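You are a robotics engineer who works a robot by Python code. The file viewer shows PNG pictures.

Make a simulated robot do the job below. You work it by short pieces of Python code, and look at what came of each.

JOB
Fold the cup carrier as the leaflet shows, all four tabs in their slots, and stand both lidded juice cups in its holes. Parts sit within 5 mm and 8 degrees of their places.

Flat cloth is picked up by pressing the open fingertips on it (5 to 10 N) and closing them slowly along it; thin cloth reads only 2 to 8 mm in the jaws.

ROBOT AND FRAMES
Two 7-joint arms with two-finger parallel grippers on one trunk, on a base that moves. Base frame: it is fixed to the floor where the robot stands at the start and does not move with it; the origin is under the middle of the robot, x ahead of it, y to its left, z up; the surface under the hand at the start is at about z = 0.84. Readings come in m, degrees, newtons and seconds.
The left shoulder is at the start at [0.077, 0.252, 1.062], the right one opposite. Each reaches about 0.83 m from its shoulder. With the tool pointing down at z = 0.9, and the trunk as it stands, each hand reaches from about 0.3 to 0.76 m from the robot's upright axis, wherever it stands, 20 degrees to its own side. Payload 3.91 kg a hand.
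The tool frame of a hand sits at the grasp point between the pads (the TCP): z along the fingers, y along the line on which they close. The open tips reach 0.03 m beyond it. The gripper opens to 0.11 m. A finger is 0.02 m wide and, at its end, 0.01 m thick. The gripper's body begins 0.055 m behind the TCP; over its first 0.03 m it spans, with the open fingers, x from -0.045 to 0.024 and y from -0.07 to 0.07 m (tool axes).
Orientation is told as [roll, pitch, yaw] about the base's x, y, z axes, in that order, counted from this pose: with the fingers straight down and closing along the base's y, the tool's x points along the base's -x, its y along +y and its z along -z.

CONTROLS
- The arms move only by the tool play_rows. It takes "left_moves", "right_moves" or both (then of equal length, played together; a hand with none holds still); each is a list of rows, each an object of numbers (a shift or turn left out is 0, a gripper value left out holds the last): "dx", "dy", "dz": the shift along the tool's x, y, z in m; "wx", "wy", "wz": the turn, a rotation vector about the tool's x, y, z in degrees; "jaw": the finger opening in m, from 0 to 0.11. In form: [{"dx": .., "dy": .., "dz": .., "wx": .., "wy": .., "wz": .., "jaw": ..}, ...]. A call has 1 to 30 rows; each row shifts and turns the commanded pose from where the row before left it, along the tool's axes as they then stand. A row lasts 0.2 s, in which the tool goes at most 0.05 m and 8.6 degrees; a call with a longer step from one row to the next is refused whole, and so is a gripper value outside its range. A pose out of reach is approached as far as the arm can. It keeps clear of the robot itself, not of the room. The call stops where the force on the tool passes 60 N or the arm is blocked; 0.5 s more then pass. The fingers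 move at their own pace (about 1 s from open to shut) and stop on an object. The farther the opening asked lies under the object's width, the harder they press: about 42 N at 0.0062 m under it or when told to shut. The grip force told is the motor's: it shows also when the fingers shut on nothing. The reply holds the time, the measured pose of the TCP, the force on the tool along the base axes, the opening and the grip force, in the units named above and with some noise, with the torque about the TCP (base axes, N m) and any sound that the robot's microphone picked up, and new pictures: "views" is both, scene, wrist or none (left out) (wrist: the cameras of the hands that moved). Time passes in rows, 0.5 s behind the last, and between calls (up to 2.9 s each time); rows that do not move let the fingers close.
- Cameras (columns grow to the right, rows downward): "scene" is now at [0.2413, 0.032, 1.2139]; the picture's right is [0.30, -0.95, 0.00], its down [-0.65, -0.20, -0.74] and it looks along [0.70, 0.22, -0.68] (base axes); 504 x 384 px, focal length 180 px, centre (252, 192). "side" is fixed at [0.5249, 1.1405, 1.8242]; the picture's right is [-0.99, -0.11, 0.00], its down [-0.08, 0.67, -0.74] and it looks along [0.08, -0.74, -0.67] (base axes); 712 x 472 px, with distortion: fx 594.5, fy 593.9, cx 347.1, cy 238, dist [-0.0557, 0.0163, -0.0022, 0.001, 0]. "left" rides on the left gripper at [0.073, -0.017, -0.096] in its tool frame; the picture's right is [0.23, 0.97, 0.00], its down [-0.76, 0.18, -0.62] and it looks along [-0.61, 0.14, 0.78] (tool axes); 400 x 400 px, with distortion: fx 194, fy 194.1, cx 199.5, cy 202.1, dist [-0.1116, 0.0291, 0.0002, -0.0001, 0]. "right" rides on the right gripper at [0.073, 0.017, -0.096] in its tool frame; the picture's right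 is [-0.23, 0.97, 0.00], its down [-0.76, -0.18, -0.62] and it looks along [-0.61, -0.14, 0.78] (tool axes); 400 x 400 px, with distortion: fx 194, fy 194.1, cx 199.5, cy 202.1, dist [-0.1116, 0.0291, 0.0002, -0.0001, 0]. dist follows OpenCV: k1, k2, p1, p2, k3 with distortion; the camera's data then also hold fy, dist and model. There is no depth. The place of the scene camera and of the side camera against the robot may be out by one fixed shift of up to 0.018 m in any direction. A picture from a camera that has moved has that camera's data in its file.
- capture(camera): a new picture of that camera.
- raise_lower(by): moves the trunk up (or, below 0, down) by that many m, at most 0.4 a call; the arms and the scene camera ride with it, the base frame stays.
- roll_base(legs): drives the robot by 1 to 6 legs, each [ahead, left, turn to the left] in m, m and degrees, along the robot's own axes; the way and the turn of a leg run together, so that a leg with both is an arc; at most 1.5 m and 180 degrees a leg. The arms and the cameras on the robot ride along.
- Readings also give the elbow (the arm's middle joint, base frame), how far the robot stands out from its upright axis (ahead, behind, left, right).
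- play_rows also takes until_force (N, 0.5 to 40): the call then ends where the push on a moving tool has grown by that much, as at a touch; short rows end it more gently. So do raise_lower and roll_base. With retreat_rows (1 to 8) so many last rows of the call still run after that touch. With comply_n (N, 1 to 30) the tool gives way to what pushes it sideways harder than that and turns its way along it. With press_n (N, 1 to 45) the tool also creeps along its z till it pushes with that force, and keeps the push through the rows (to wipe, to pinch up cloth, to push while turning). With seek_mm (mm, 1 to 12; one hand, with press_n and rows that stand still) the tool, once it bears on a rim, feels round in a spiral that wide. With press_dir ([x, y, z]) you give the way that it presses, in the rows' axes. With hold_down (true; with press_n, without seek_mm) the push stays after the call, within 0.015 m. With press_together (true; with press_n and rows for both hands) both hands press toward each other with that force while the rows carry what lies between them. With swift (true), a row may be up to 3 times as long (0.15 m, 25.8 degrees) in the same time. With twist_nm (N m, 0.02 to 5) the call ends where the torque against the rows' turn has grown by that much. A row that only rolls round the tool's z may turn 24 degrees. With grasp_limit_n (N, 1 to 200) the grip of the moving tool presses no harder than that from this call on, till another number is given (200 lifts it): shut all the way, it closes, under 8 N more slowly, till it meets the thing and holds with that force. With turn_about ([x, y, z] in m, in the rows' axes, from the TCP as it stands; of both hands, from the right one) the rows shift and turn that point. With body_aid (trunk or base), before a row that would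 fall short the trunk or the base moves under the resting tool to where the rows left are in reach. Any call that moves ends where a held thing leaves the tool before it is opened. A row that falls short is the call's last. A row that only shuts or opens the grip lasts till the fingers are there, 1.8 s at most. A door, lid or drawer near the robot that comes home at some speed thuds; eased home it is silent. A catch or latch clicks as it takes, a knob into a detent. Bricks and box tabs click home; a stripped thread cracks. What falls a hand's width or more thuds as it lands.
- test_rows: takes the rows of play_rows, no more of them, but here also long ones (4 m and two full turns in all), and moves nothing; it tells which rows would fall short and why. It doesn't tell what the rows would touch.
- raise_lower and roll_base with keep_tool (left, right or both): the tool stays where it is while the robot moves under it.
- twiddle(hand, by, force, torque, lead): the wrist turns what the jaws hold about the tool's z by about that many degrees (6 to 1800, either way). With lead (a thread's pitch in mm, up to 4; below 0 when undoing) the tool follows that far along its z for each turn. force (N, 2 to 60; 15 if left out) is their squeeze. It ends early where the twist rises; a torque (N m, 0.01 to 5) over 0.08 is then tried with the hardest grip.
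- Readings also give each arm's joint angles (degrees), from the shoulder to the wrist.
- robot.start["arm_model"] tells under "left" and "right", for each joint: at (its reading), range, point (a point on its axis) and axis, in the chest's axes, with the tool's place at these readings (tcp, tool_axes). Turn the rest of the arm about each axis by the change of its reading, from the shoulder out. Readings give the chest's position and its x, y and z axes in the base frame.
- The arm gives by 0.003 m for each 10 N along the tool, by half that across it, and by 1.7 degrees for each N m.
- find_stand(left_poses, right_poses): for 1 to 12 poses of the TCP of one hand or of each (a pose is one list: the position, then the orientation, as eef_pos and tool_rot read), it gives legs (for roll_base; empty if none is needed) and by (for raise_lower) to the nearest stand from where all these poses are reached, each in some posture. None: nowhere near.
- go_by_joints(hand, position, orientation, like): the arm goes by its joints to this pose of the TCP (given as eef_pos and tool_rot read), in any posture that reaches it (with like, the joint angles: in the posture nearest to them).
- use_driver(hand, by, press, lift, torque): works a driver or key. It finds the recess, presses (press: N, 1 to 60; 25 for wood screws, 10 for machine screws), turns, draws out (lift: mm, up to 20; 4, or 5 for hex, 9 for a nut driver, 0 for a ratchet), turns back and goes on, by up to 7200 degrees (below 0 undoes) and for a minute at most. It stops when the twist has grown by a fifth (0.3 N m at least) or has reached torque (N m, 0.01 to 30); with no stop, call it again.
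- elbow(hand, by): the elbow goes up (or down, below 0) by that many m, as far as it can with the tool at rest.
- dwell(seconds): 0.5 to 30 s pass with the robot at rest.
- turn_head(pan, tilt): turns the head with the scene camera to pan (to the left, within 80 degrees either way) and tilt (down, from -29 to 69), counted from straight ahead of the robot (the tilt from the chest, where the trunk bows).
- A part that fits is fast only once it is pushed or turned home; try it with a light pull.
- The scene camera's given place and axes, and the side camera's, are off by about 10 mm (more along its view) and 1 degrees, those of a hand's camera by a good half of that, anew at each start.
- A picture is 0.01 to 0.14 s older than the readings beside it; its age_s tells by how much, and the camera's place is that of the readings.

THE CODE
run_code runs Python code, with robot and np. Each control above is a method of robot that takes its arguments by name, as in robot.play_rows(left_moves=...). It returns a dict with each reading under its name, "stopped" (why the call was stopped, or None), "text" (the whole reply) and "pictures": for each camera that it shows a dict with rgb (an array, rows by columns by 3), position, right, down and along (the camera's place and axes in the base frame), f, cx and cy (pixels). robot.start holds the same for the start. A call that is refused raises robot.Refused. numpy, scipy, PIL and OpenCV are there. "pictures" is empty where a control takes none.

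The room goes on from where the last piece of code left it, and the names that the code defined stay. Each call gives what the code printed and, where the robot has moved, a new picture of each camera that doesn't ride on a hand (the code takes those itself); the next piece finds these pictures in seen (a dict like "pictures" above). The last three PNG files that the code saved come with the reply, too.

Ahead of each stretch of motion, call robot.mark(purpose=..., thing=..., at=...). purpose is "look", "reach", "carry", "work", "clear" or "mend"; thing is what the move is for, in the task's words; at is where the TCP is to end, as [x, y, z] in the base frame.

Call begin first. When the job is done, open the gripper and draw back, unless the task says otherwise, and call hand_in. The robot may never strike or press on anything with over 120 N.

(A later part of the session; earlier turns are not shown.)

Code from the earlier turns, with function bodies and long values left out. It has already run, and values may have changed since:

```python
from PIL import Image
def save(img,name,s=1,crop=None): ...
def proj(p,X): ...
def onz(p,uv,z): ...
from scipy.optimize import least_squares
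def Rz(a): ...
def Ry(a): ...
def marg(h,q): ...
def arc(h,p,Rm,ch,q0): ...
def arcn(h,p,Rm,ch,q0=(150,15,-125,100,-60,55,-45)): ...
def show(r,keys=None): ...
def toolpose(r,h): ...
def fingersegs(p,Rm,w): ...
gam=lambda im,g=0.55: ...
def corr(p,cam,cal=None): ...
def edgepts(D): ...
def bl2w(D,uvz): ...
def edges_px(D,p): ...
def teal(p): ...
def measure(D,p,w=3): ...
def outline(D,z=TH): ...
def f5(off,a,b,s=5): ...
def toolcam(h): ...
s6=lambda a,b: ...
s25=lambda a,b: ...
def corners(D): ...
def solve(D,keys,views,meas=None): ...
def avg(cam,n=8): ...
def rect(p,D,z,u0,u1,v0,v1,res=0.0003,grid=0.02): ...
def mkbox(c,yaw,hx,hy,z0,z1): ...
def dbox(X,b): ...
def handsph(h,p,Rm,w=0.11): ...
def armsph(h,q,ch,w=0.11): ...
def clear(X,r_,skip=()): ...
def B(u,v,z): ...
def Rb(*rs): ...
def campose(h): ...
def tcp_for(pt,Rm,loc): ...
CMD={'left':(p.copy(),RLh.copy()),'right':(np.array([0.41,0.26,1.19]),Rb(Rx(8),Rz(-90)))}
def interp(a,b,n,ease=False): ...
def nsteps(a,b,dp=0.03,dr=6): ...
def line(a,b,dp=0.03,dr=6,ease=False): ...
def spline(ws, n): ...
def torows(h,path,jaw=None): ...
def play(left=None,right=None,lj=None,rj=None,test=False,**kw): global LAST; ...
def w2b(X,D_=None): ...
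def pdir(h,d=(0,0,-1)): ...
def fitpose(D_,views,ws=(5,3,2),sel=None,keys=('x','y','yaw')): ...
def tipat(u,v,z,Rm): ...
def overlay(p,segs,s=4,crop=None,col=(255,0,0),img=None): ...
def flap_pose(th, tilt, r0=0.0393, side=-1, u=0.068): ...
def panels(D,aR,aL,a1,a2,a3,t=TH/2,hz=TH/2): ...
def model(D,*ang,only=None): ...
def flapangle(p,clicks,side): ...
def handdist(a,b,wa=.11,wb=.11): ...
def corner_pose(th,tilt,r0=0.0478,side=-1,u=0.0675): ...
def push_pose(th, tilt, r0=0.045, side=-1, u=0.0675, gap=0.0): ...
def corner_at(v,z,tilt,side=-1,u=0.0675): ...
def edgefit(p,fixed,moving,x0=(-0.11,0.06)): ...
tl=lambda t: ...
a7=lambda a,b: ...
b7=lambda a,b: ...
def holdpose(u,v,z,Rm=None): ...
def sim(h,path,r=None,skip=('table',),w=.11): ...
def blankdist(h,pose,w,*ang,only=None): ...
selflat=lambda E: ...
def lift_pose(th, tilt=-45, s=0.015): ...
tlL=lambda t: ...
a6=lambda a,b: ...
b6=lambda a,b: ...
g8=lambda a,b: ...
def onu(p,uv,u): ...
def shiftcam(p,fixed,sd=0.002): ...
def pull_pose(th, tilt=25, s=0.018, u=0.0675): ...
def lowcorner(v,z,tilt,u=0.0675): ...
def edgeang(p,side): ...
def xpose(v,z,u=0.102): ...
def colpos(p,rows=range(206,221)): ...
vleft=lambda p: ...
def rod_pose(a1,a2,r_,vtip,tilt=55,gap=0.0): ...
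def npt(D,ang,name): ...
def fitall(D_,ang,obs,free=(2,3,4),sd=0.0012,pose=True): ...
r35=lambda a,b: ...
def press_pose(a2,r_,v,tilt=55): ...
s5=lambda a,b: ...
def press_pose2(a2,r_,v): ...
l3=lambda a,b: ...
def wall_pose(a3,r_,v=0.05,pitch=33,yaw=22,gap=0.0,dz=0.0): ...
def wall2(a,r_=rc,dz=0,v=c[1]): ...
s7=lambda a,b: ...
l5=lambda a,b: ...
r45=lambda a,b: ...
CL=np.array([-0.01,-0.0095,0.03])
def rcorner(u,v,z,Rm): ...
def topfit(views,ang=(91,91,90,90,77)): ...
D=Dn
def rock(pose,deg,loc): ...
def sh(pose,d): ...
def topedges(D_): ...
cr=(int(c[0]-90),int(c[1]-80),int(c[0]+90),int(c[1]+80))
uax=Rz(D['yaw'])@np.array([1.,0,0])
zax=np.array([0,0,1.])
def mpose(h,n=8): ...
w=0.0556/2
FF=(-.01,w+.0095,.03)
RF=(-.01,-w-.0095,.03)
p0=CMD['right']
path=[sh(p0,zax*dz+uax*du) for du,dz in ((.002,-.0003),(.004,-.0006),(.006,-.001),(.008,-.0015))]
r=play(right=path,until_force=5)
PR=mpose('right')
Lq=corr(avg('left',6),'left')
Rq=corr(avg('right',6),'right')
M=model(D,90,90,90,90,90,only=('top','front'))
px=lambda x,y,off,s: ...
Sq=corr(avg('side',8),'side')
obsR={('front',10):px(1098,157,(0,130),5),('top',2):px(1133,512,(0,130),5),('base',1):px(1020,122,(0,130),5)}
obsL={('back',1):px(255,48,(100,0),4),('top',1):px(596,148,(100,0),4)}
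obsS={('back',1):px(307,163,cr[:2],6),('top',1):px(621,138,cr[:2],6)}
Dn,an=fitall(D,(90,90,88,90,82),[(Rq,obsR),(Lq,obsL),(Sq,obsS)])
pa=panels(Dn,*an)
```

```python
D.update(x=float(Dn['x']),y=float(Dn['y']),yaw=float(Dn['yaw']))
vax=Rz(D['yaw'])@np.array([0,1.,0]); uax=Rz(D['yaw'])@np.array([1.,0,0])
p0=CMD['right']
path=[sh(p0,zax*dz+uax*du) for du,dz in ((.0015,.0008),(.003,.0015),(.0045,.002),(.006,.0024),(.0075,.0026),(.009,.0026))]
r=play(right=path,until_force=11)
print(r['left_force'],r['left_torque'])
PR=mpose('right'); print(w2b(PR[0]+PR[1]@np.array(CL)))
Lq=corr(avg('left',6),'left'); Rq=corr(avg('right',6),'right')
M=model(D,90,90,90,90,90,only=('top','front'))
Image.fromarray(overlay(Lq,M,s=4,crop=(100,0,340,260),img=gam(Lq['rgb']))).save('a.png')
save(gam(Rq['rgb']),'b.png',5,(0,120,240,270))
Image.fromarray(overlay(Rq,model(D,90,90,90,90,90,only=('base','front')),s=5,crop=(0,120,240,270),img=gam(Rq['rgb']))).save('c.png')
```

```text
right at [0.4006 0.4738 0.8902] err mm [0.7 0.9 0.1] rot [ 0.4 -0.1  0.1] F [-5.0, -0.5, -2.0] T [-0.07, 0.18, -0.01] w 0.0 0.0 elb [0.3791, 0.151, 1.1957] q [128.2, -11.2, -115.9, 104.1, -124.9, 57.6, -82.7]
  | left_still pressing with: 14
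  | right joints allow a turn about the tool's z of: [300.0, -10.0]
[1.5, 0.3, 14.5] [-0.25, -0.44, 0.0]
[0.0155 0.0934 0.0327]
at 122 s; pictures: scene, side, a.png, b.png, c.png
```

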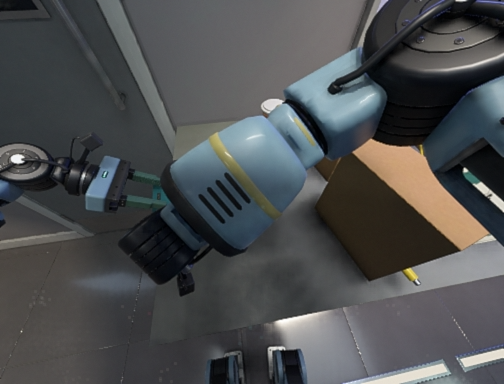

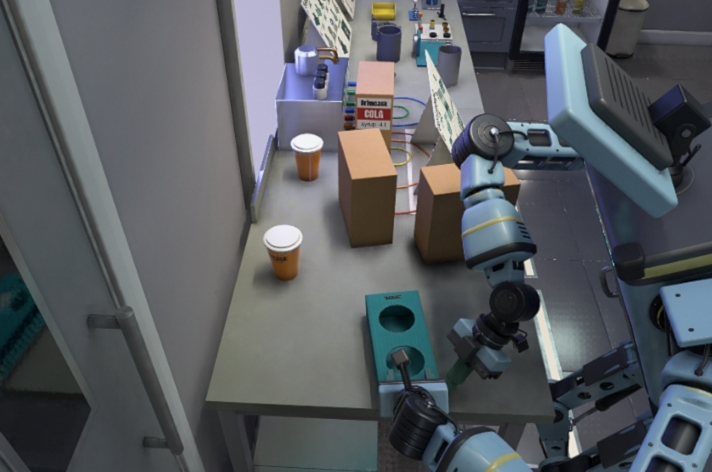

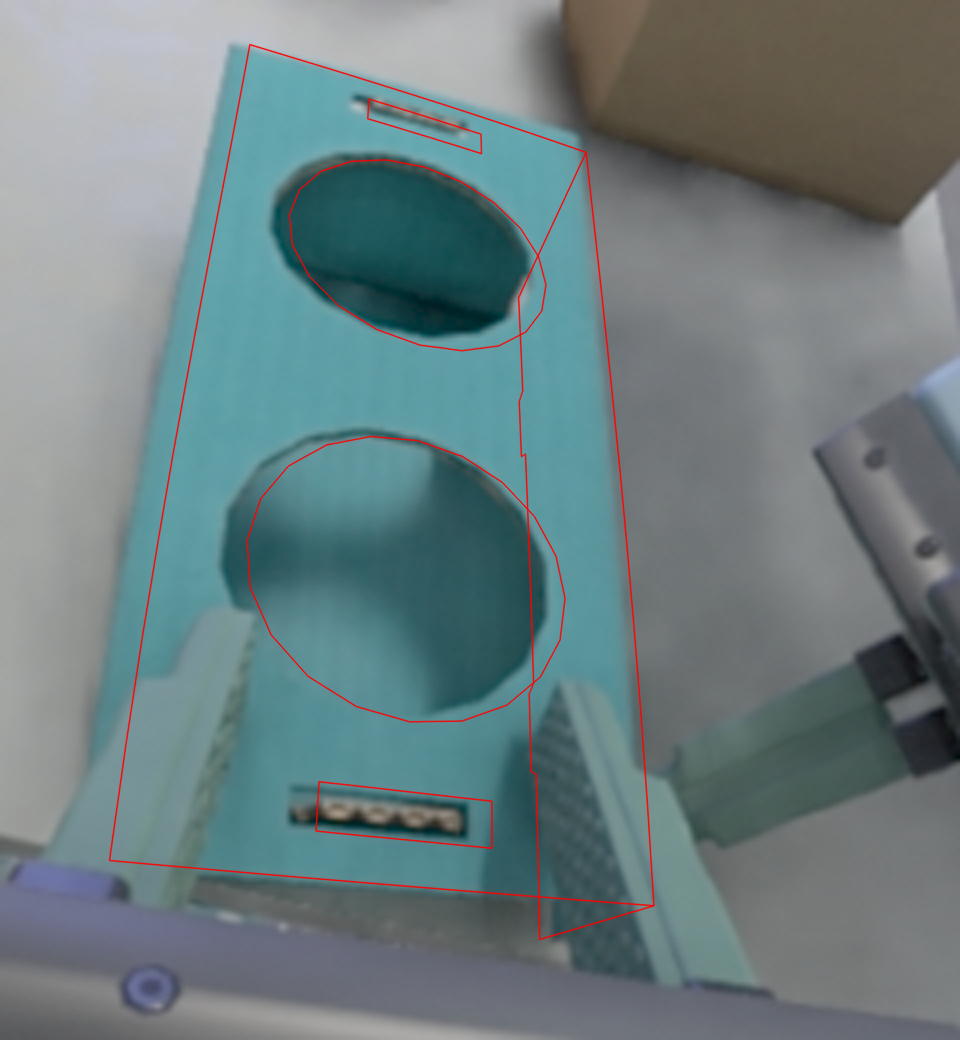

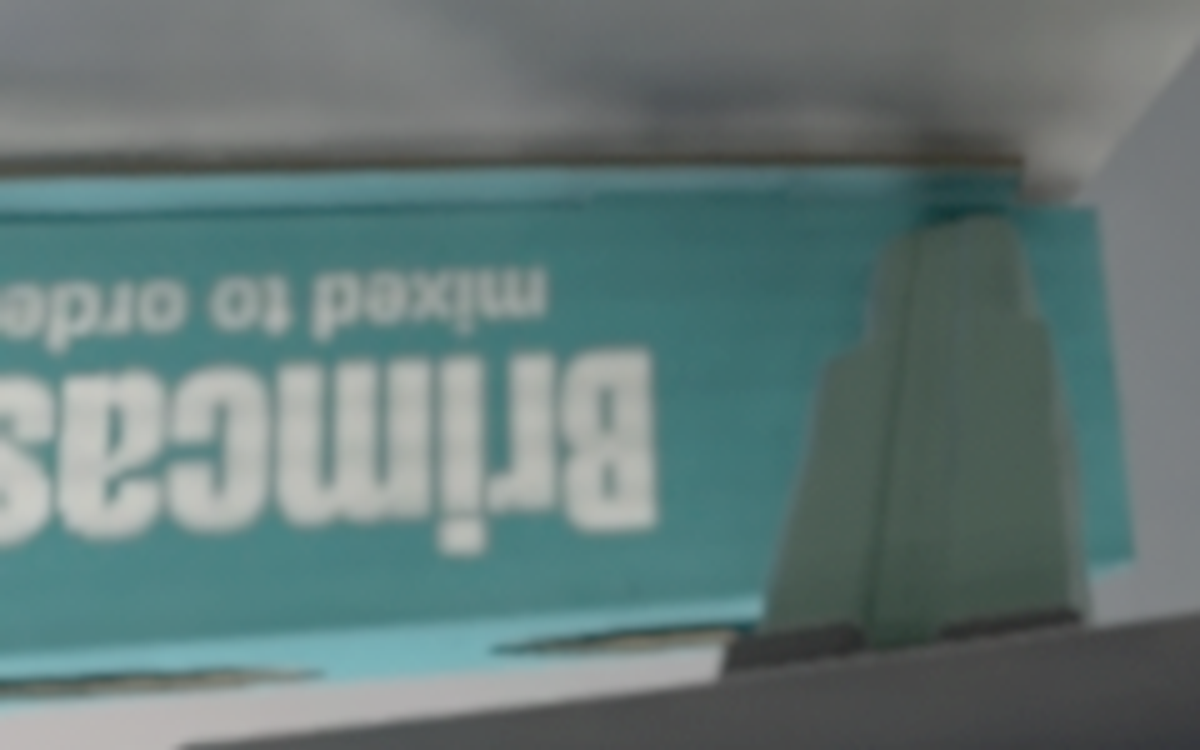

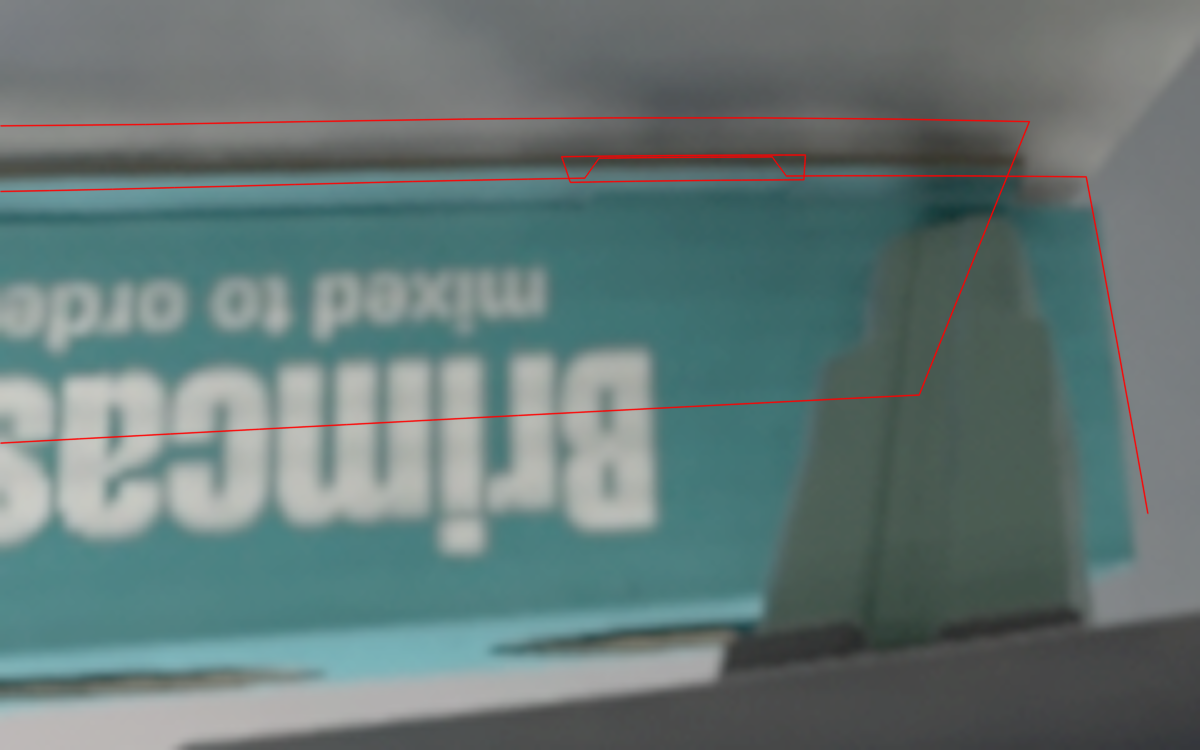

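```python
Sq=corr(avg('side',10),'side'); Rq=corr(avg('right',10),'right'); Lq=corr(avg('left',10),'left')
save(gam(Sq['rgb']),'c.png',6,cr)
def stretch(im,lo=1,hi=99):
    a,b=np.percentile(im,[lo,hi]); return np.clip((im.astype(float)-a)/(b-a)*255,0,255).astype(np.uint8)
im=Rq['f32'][135:185,100:240]; save(stretch(im**.6),'b.png',9)
PL=mpose('left')
for loc in [FF,RF]: print(w2b(PL[0]+PL[1]@np.array(loc)))
save(gam(Lq['rgb']),'a.png',4,(100,0,340,260))
```

```text
[0.0353 0.0992 0.0685]
[0.1093 0.0919 0.0632]
at 122 s; pictures: c.png, b.png, a.png
```

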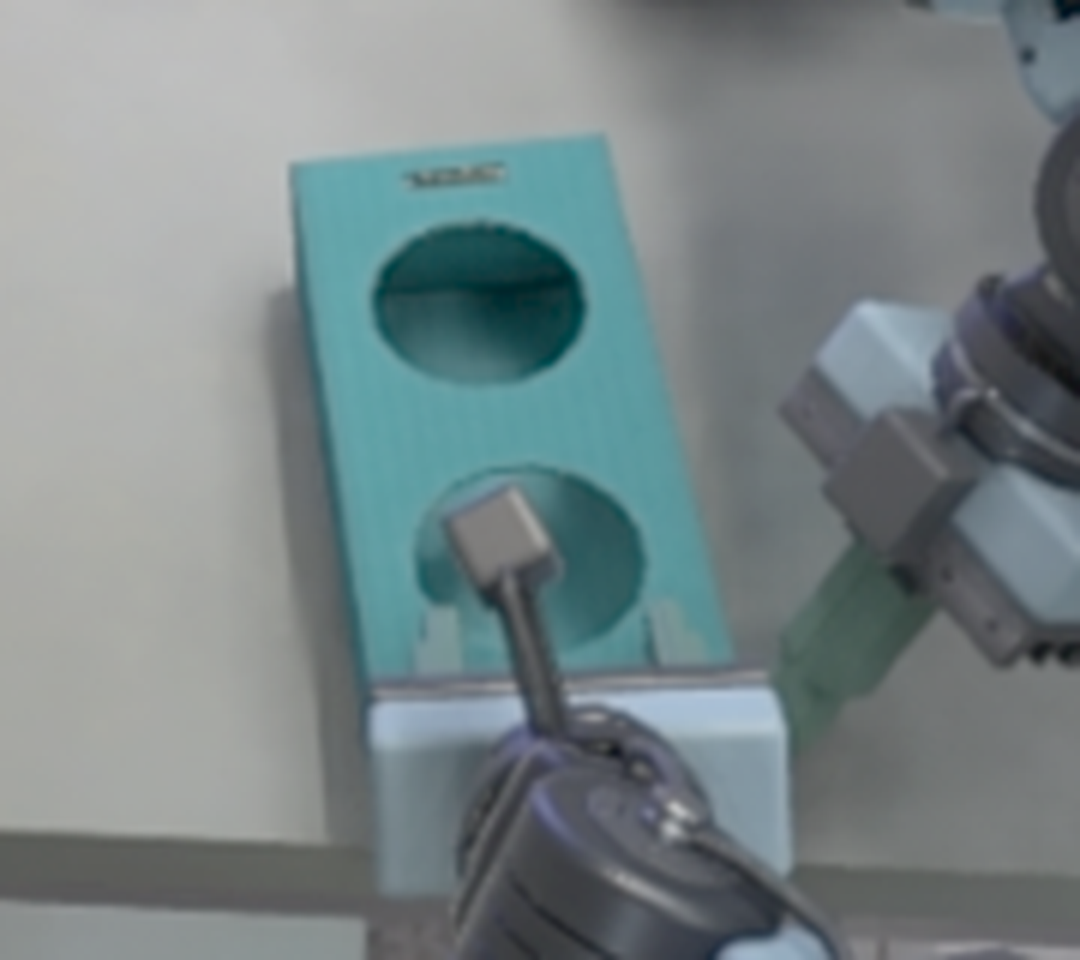

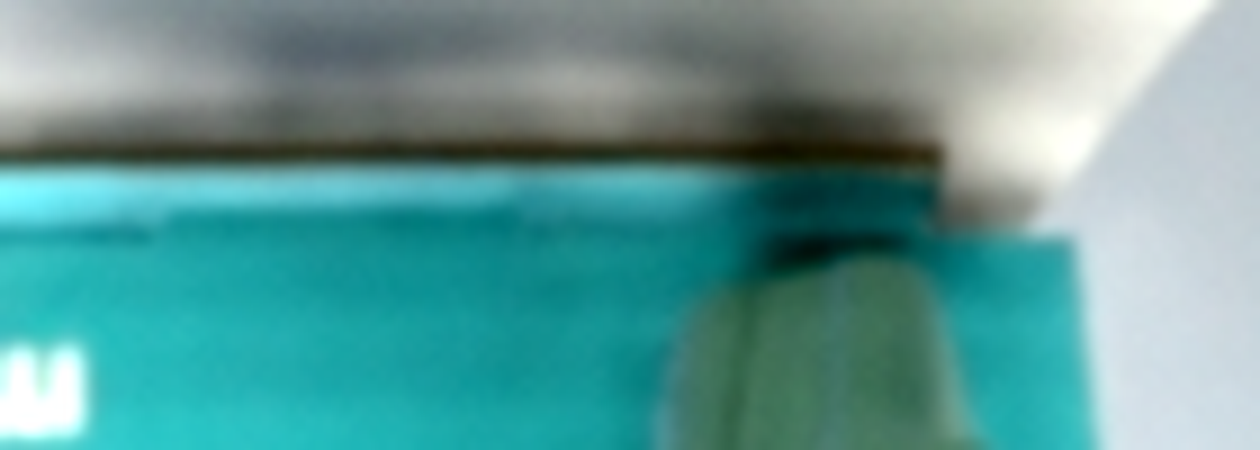

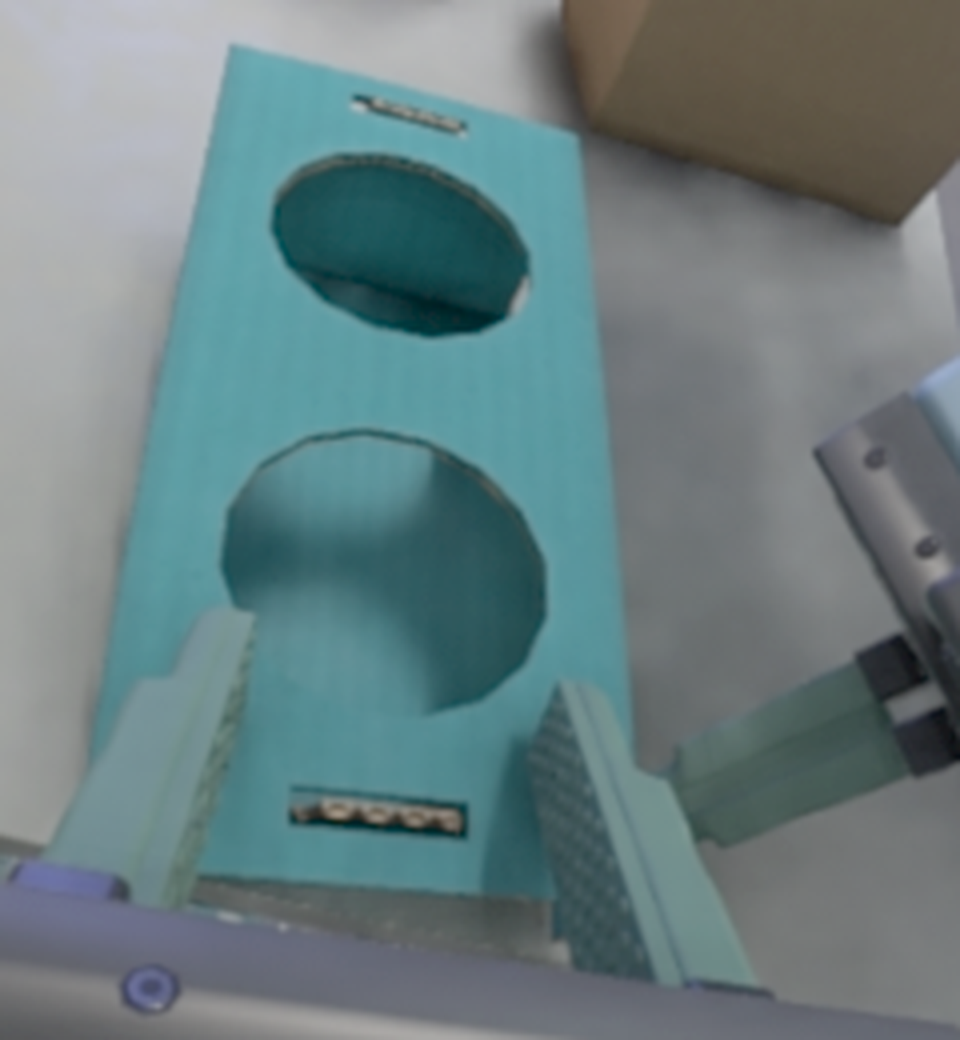

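```python
def kp(x):
    X,Y,yaw,pit,a1,a2,a3=x
    U1=D['Lb']; h=.0015; Ww=D['Ww']; pts={}
    o=np.array([U1,0,h]); A=0; fr={}
    for nm,L,a in (('back',.06,a1),('top',.11,a2),('front',.0575,a3)):
        A+=a; e=np.array([np.cos(np.radians(A)),0,np.sin(np.radians(A))]); n=np.array([e[2],0,-e[0]]); fr[nm]=(o.copy(),e,n); o=o+e*L
    f=lambda nm,r_,v,s=1:fr[nm][0]+fr[nm][1]*r_+fr[nm][2]*h*s+[0,v,0]
    for s,k in((-1,'R'),(1,'L')):
        pts['rear'+k]=f('top',0,s*Ww); pts['front'+k]=f('top',.11,s*Ww); pts['wtop'+k]=f('front',0,s*Ww); pts['wlow'+k]=f('front',.0575,s*Ww)
        pts['lipT'+k]=np.array([0,s*.1117,.003]); pts['lipB'+k]=np.array([0,s*.1117,0.])
        pts['tab'+k]=f('front',.061,s*.06); pts['liptab'+k]=np.array([0,s*.06,.003])
    piv=np.array([U1,0,0]); Rp=Ry(pit)
    W={k:Rz(yaw)@(piv+Rp@(v-piv))+[X,Y,D['zt']] for k,v in pts.items()}
    return W,pts
def fit2(obs,x0,sd=.0012,psd=(.02,.02,10,5,4,6,15)):
    nv=len(obs); x0=np.array(x0,float)
    def f(x):
        W,_=kp(x[:7]); s_=x[7:].reshape(nv,3); res=[s_.ravel()/sd,(x[:7]-x0)/psd]
        for (p_,cl),s in zip(obs,s_):
            q=dict(p_); q['position']=p_['position']+s
            for nm,uv in cl.items():
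                e=(proj(q,W[nm])-uv)/.5
                res.append(e[1:] if 'tab' in nm else e)
        return np.concatenate(res)
    s=least_squares(f,np.r_[x0,np.zeros(3*nv)],x_scale='jac'); cov=np.linalg.inv(s.jac.T@s.jac)
    print('x',s.x[:7].round(4),'sd',np.sqrt(np.diag(cov))[:7].round(4),'res',(s.fun[3*nv+7:]*.5).round(1))
    W,pts=kp(s.x[:7]); print({k:pts[k].round(4) for k in('tabL','wtopL','rearL')}); return s.x[:7]
obsR={'lipTL':px(940,168,(100,135),9),'lipBL':px(940,146,(100,135),9),'wlowL':px(1075,238,(100,135),9),'wtopL':px(1135,557,(0,120),5),'tabL':px(340,210,(100,135),9),'liptabL':px(340,166,(100,135),9)}
obsL={'rearR':px(230,43,(100,0),4),'frontR':px(579,133,(100,0),4)}
obsS={'rearR':px(290,163,cr[:2],6),'frontR':px(604,133,cr[:2],6)}
xf=fit2([(Rq,obsR),(Lq,obsL),(Sq,obsS)],(D['x'],D['y'],D['yaw'],0,89,89,84))
for z in (.003,.005):
    a=w2b(onz(Rq,px(340,210,(100,135),9),D['zt']+z)); b=w2b(onz(Rq,px(340,166,(100,135),9),D['zt']+z)); print(a,b,a-b)
```

```text
x [ 0.437   0.3895 11.3839  0.9531 89.8009 88.247  84.5516] sd [0.0016 0.0012 0.3702 0.5047 0.995  1.2715 1.2071] res [ 0.3  0.3 -0.2 -0.4 -0.3  0.5  0.5  0.2 -0.6  0.1 -0.  -0.5 -0.2  0.2  0.2 -0.1 -0.1 -0.1]
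{'tabL': array([0.0027, 0.06  , 0.0049]), 'wtopL': array([0.0106, 0.1243, 0.0654]), 'rearL': array([0.1221, 0.1243, 0.063 ])}
[[0.017 0.06  0.003]] [[0.0101 0.0604 0.003 ]] [[ 0.0069 -0.0005  0.    ]]
[[0.0138 0.0602 0.005 ]] [[0.007  0.0606 0.005 ]] [[ 0.0067 -0.0005  0.    ]]
at 122 s; pictures: none, as the robot has not moved
```

```python
D.update(x=float(xf[0]),y=float(xf[1]),yaw=float(xf[2]))
vax=Rz(D['yaw'])@np.array([0,1.,0]); uax=Rz(D['yaw'])@np.array([1.,0,0])
p0=CMD['right']
path=[sh(p0,zax*dz+uax*du) for du,dz in ((.0015,.0003),(.003,.0005),(.0045,.0006),(.006,.0006))]
robot.mark(purpose='work',thing='cup carrier front wall',at=[float(x) for x in path[-1][0]])
r=play(right=path,until_force=4.5)
print(r['left_force'],r['left_torque'])
PR=mpose('right'); print(w2b(PR[0]+PR[1]@np.array(CL)))
Rq=corr(avg('right',10),'right'); Lq=corr(avg('left',10),'left')
im=Rq['f32'][135:185,100:240]; save(stretch(im**.6),'b.png',9)
save(gam(Lq['rgb']),'a.png',4,(100,0,340,260))
save(gam(Rq['rgb']),'c.png',5,(0,120,240,270))
```

```text
right at [0.4052 0.4751 0.8904] err mm [-0.6  1.1 -0.3] rot [ 0.4 -0.2  0.2] F [-7.2, -0.9, -1.7] T [-0.03, 0.14, -0.02] w 0.0 0.1 elb [0.379, 0.1497, 1.1968] q [128.1, -11.1, -116.1, 103.2, -124.6, 56.9, -83.6]
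  | left_still pressing with: 14
  | right joints allow a turn about the tool's z of: [300.0, -10.0]
[1.9, -0.4, 12.9] [-0.2, -0.47, 0.07]
[0.0126 0.0918 0.0329]
at 123 s; pictures: scene, side, b.png, a.png, c.png
```

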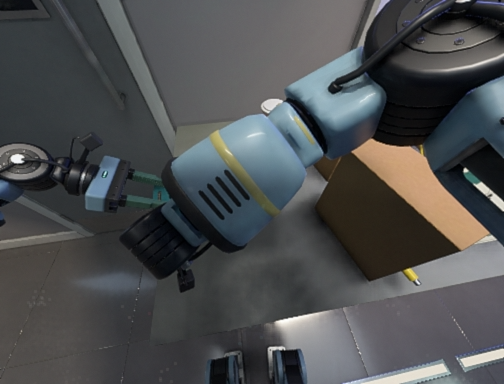

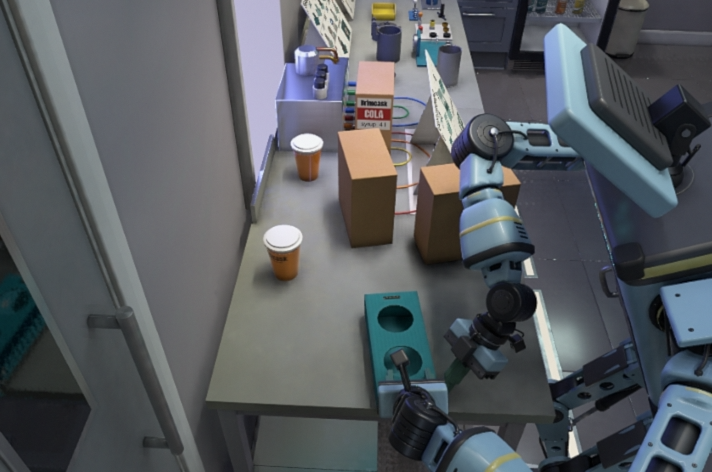

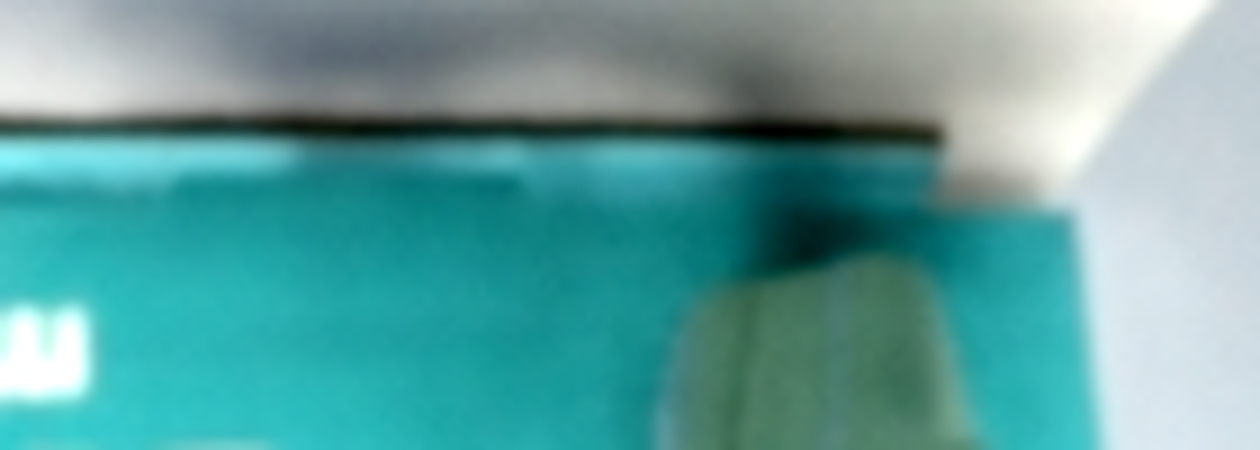

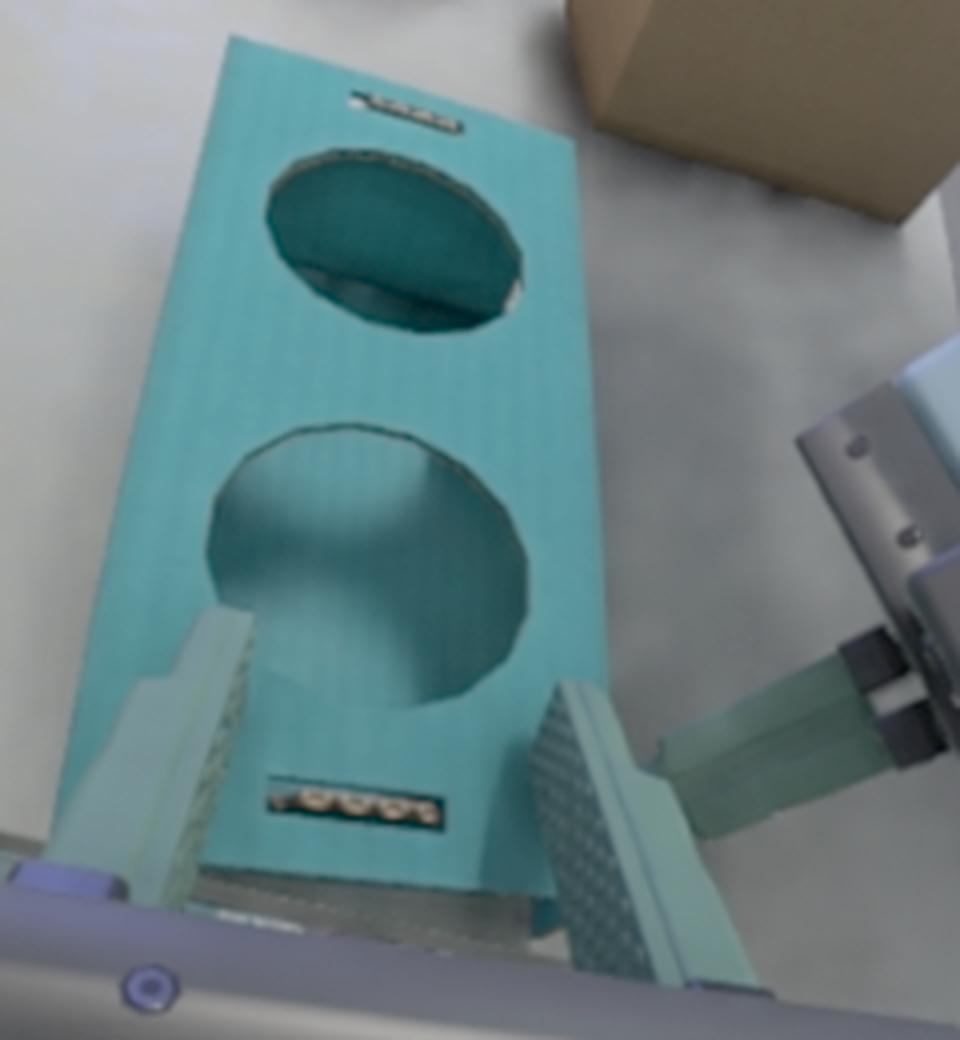

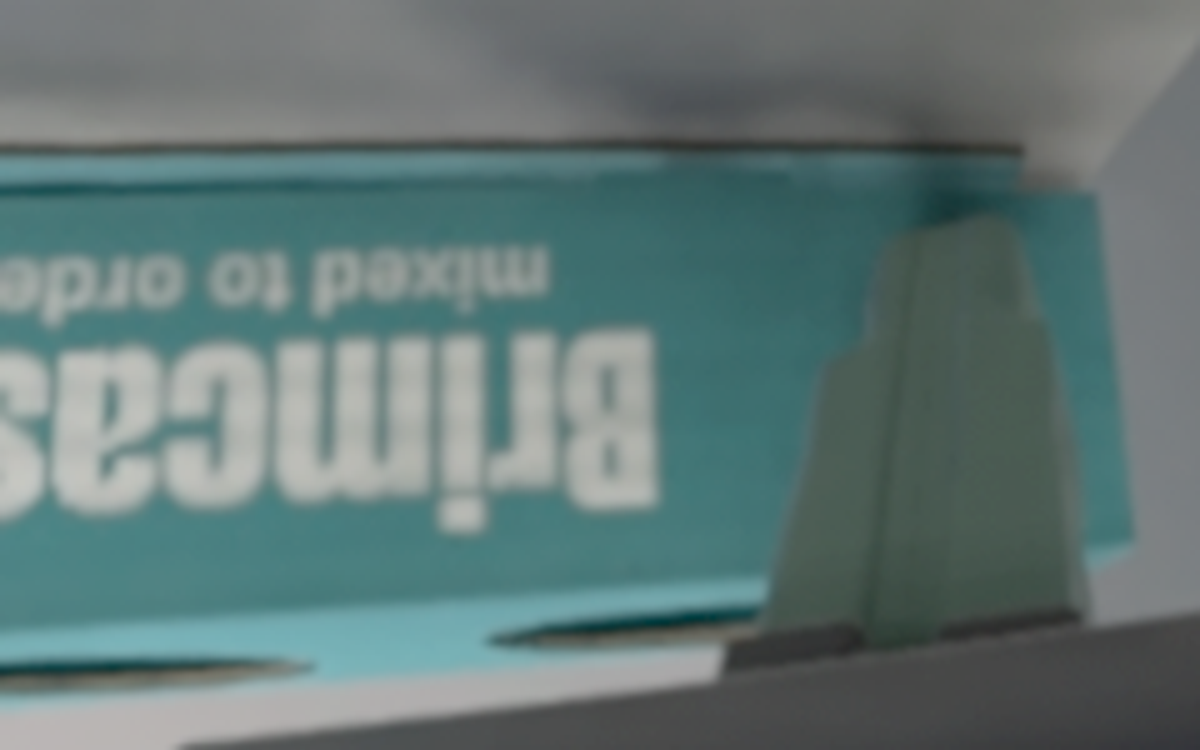

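```python
c_=robot.capture(camera='side'); print([k for k in c_.keys()]); print(c_['text'][:600])
Sq=corr(avg('side',10),'side')
save(gam(Sq['rgb']),'c.png',6,cr)
```

```text
['stopped', 'text', 'taken', 'pictures']
taken
at 123 s; pictures: c.png
```

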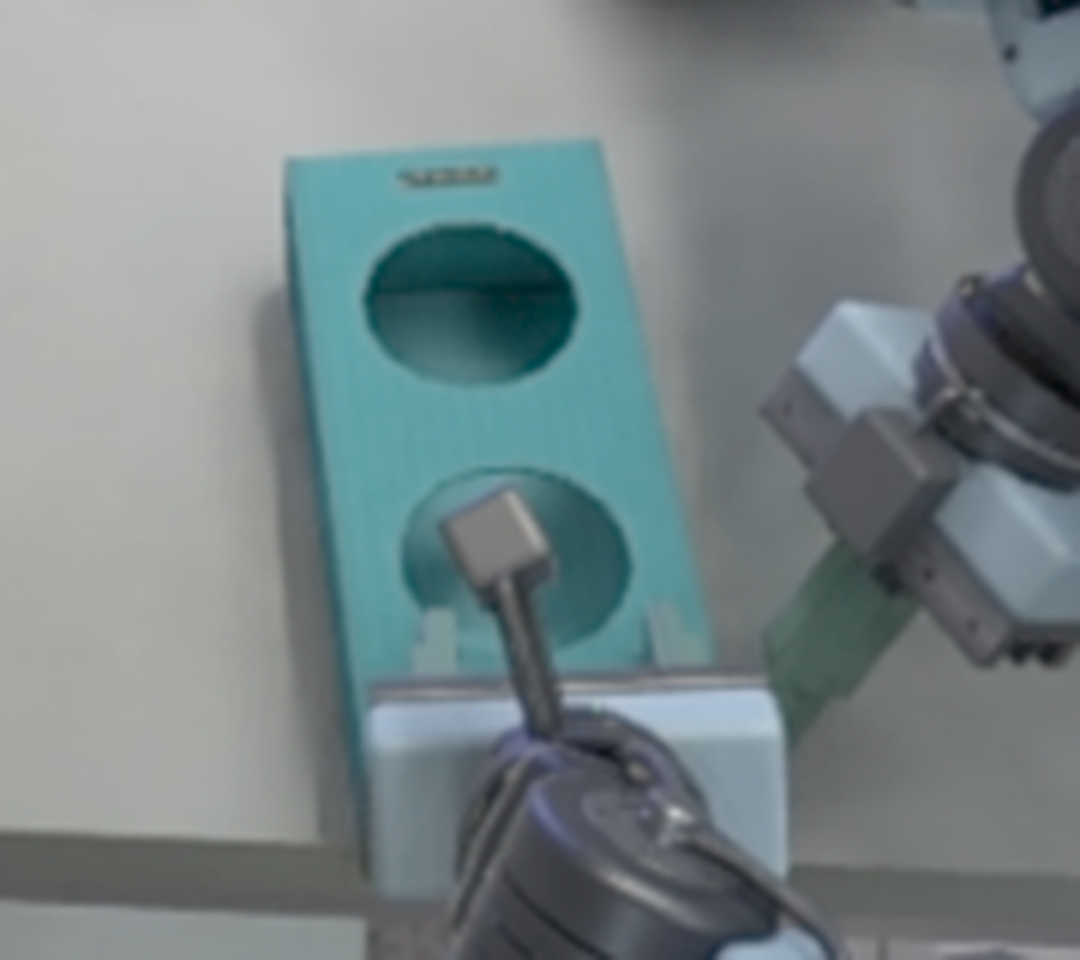

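```python
obsR={'lipTL':px(941,149,(100,135),9),'lipBL':px(941,127,(100,135),9),'wlowL':px(1075,213,(100,135),9),'wtopL':px(1135,541,(0,120),5),'tabL':px(450,177,(100,135),9),'liptabL':px(450,139,(100,135),9)}
obsL={'rearR':px(231,35,(100,0),4),'frontR':px(574,142,(100,0),4)}
obsS={'rearR':px(285,159,cr[:2],6),'frontR':px(599,138,cr[:2],6)}
xf=fit2([(Rq,obsR),(Lq,obsL),(Sq,obsS)],(D['x'],D['y'],D['yaw'],0,89,89,84),psd=(.02,.02,10,.3,4,6,15))
D.update(x=float(xf[0]),y=float(xf[1]),yaw=float(xf[2]))
vax=Rz(D['yaw'])@np.array([0,1.,0]); uax=Rz(D['yaw'])@np.array([1.,0,0])
a=w2b(onz(Rq,px(450,177,(100,135),9),D['zt']+.003)); b=w2b(onz(Rq,px(450,139,(100,135),9),D['zt']+.003)); print(a,b,a-b)
PL=mpose('left'); PR=mpose('right')
for loc in [FF,(-.01,w,.03),(-.01,-w,.03),RF]: print(w2b(PL[0]+PL[1]@np.array(loc)))
for loc in [CL,(-.01,.0095,.03),(.01,-.0095,.03),(.01,.0095,.03)]: print(loc,w2b(PR[0]+PR[1]@np.array(loc)))
print(B(0.1218,0.1117,0),B(0,0.1117,0))
```

```text
x [ 0.4402  0.3905 10.4762 -0.1458 88.7958 89.7636 83.1082] sd [0.0013 0.0011 0.3666 0.2577 0.9358 1.128  1.1197] res [ 0.4  0.3 -0.1 -0.4 -0.4  0.5  0.3  0.1 -0.7  0.2 -0.2 -0.1  0.1 -0.2  0.2 -0.1 -0.   0. ]
{'tabL': array([0.0028, 0.06  , 0.0041]), 'wtopL': array([0.0116, 0.1243, 0.0645]), 'rearL': array([0.1231, 0.1243, 0.063 ])}
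[[0.0053 0.0676 0.003 ]] [[-0.0004  0.0675  0.003 ]] [[0.0057 0.0001 0.    ]]
[0.0232 0.0977 0.0681]
[0.0327 0.097  0.0674]
[0.088  0.0931 0.0635]
[0.0975 0.0925 0.0628]
[-0.01   -0.0095  0.03  ] [0.0079 0.0915 0.0329]
(-0.01, 0.0095, 0.03) [-0.0001  0.1088  0.033 ]
(0.01, -0.0095, 0.03) [-0.0071  0.0846  0.0216]
(0.01, 0.0095, 0.03) [-0.015   0.1019  0.0216]
[0.5396 0.5225 0.8385] [0.4199 0.5004 0.8385]
at 123 s; pictures: none, as the robot has not moved
```

```python
p0=CMD['left']
path=[rock(p0,a,RF) for a in (.6,1.2,1.2,1.2)]
robot.mark(purpose='work',thing='cup carrier top (hold it down)',at=[float(x) for x in path[-1][0]])
r=play(left=path,press_n=27,press_dir=pdir('left'),hold_down=True)
print(r['right_force'])
p0=CMD['right']
path=[sh(p0,zax*dz+uax*du) for du,dz in ((-.0018,-.002),(-.0028,-.007),(-.0036,-.012),(-.004,-.0165))]
robot.mark(purpose='work',thing='cup carrier front wall',at=[float(x) for x in path[-1][0]])
r=play(right=path)
print(r['left_force'],r['left_torque'])
PR=mpose('right'); print(w2b(PR[0]+PR[1]@np.array(CL)))
Rq=corr(avg('right',10),'right'); Lq=corr(avg('left',10),'left')
im=Rq['f32'][150:200,100:240]; save(stretch(im**.6),'b.png',9)
save(gam(Lq['rgb']),'a.png',4,(100,0,340,260))
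save(gam(Rq['rgb']),'c.png',5,(0,120,240,270))
```

```text
left at [0.4827 0.5135 0.9288] err mm [0.1 1.  0.2] rot [-0.6 -0.9  0. ] F [0.4, 1.6, 26.7] T [-0.44, -0.86, 0.02] w 0.056 0.1 elb [0.2271, 0.8478, 1.0792] q [93.1, 63.8, -80.0, 104.5, -49.9, 48.8, -64.2]
  | left_mean force: [0.15, 1.96, 26.6]
  | left_still pressing with: 27
  | right_mean force: [-5.48, -0.61, -2.0]
  | left joints allow a turn about the tool's z of: [110.0, -270.0]
[-5.4, -1.1, -1.7]
right at [0.4024 0.4733 0.8774] err mm [ 0.6 -0.   3.1] rot [ 0.6 -0.8  0.1] F [-2.2, 1.4, 2.8] T [0.01, -0.06, -0.01] w 0.0 0.0 elb [0.3802, 0.1518, 1.1866] q [126.4, -11.7, -117.4, 103.1, -127.5, 57.3, -81.7]
  | left_still pressing with: 27
  | right joints allow a turn about the tool's z of: [300.0, -10.0]
[-0.5, 0.9, 28.0] [-0.38, -0.85, 0.07]
[0.0051 0.0901 0.0201]
at 125 s; pictures: scene, side, b.png, a.png, c.png
```

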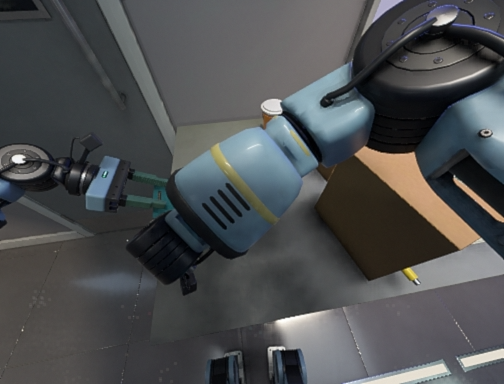

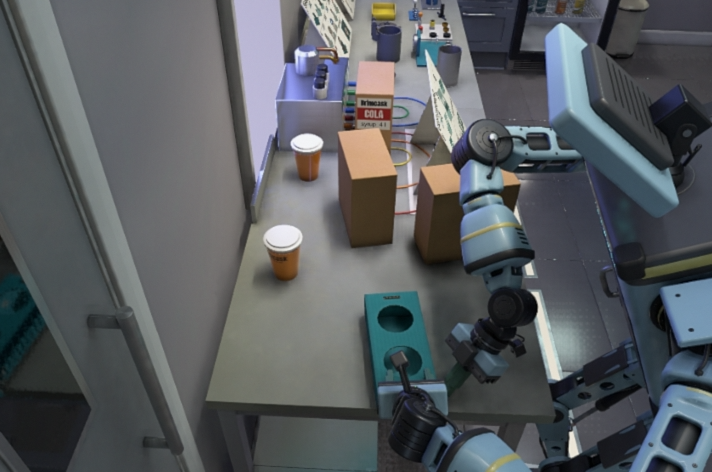

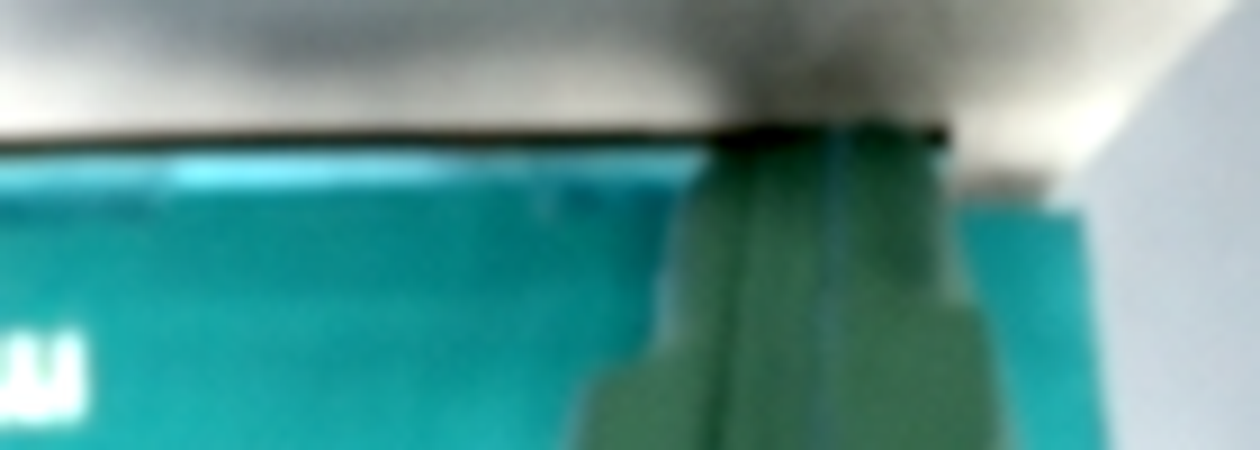

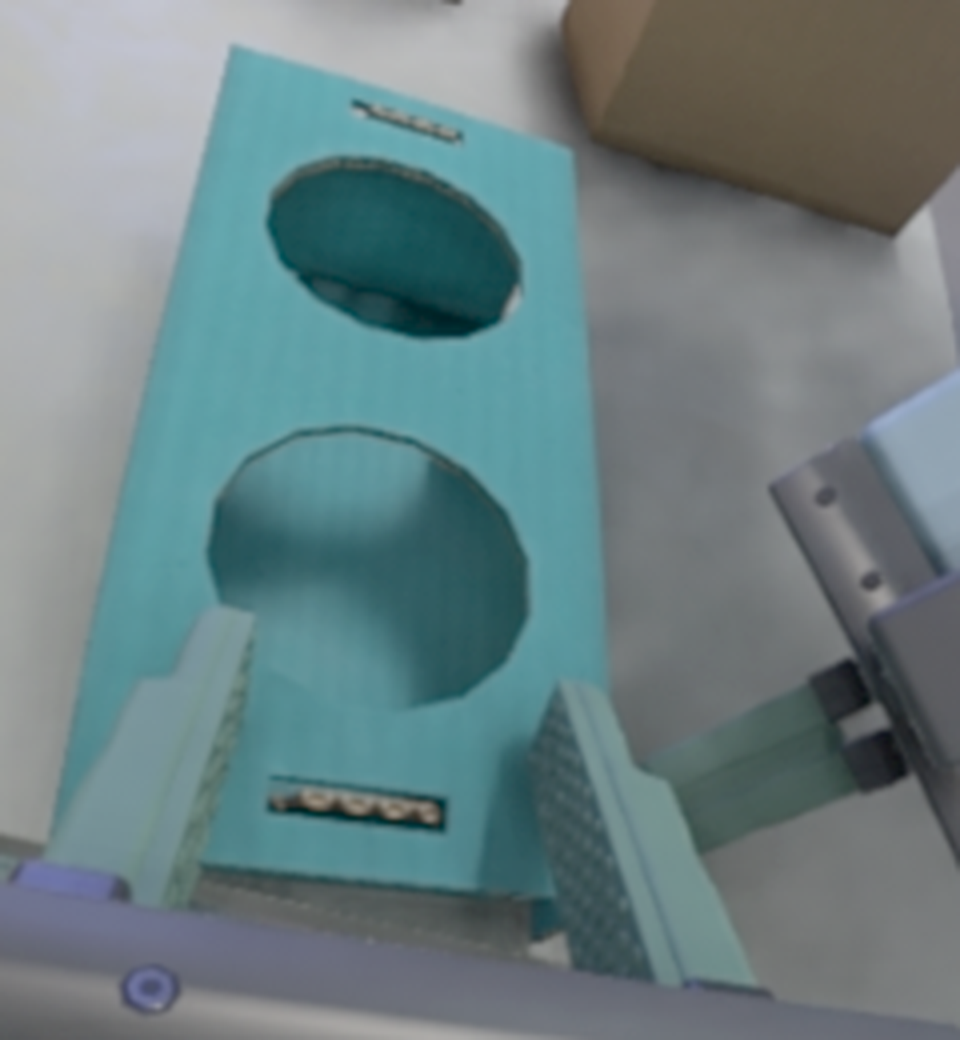

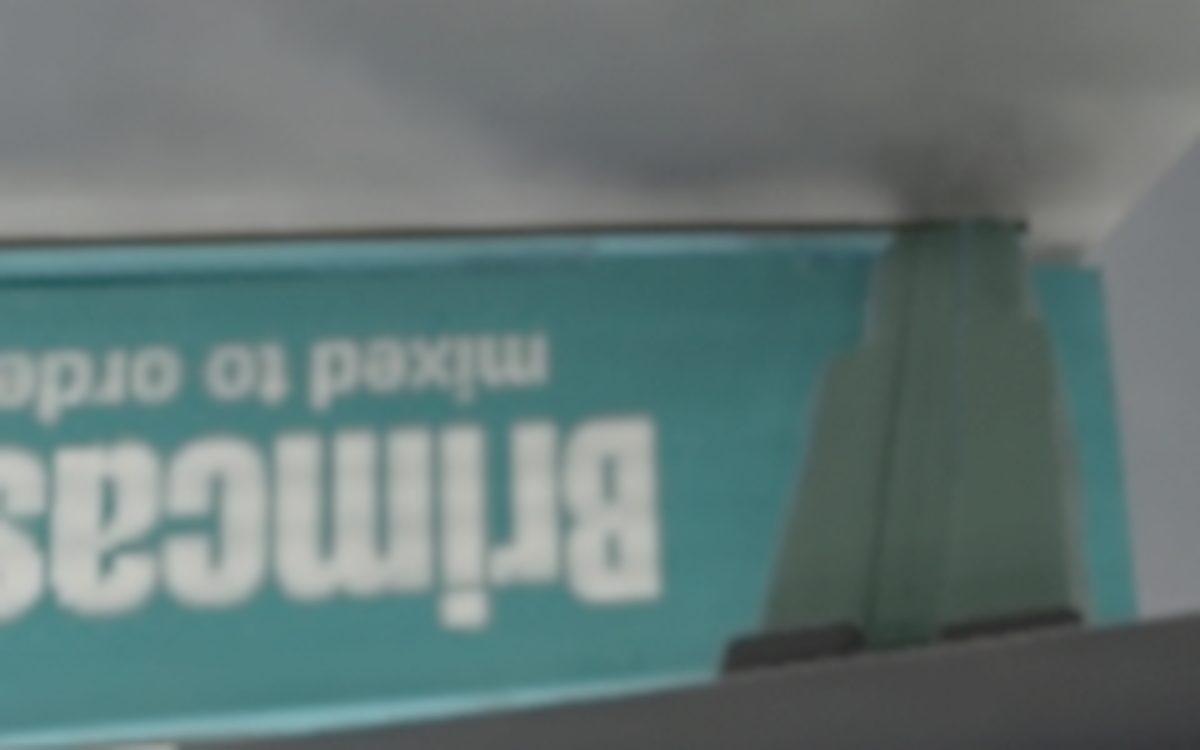

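```python
p0=CMD['right']
path=[sh(p0,zax*dz+uax*du) for du,dz in ((.002,.0025),(.004,.004),(.006,.0048),(.008,.0052),(.010,.0052))]
r=play(right=path,until_force=14)
print(r['left_force'],r['left_torque'])
PR=mpose('right'); print(w2b(PR[0]+PR[1]@np.array(CL)))
Rq=corr(avg('right',10),'right'); Lq=corr(avg('left',10),'left')
im=Rq['f32'][145:195,100:240]; save(stretch(im**.6),'b.png',9)
save(gam(Lq['rgb']),'a.png',4,(100,0,340,260))
save(gam(Rq['rgb']),'c.png',5,(0,120,240,270))
```

```text
right at [0.4122 0.4763 0.8785] err mm [ 0.5  1.2 -0.9] rot [0.3 0.  0.2] F [-4.5, -0.9, -4.8] T [-0.02, 0.23, -0.02] w 0.0 0.0 elb [0.3801, 0.1482, 1.1879] q [126.6, -11.5, -117.1, 101.2, -125.2, 56.0, -84.3]
  | left_still pressing with: 27
  | right joints allow a turn about the tool's z of: [300.0, -10.0]
  | heard: click, click
[1.1, 1.2, 25.6] [-0.4, -0.85, 0.05]
[0.0149 0.0914 0.0209]
at 127 s; pictures: scene, side, b.png, a.png, c.png
```

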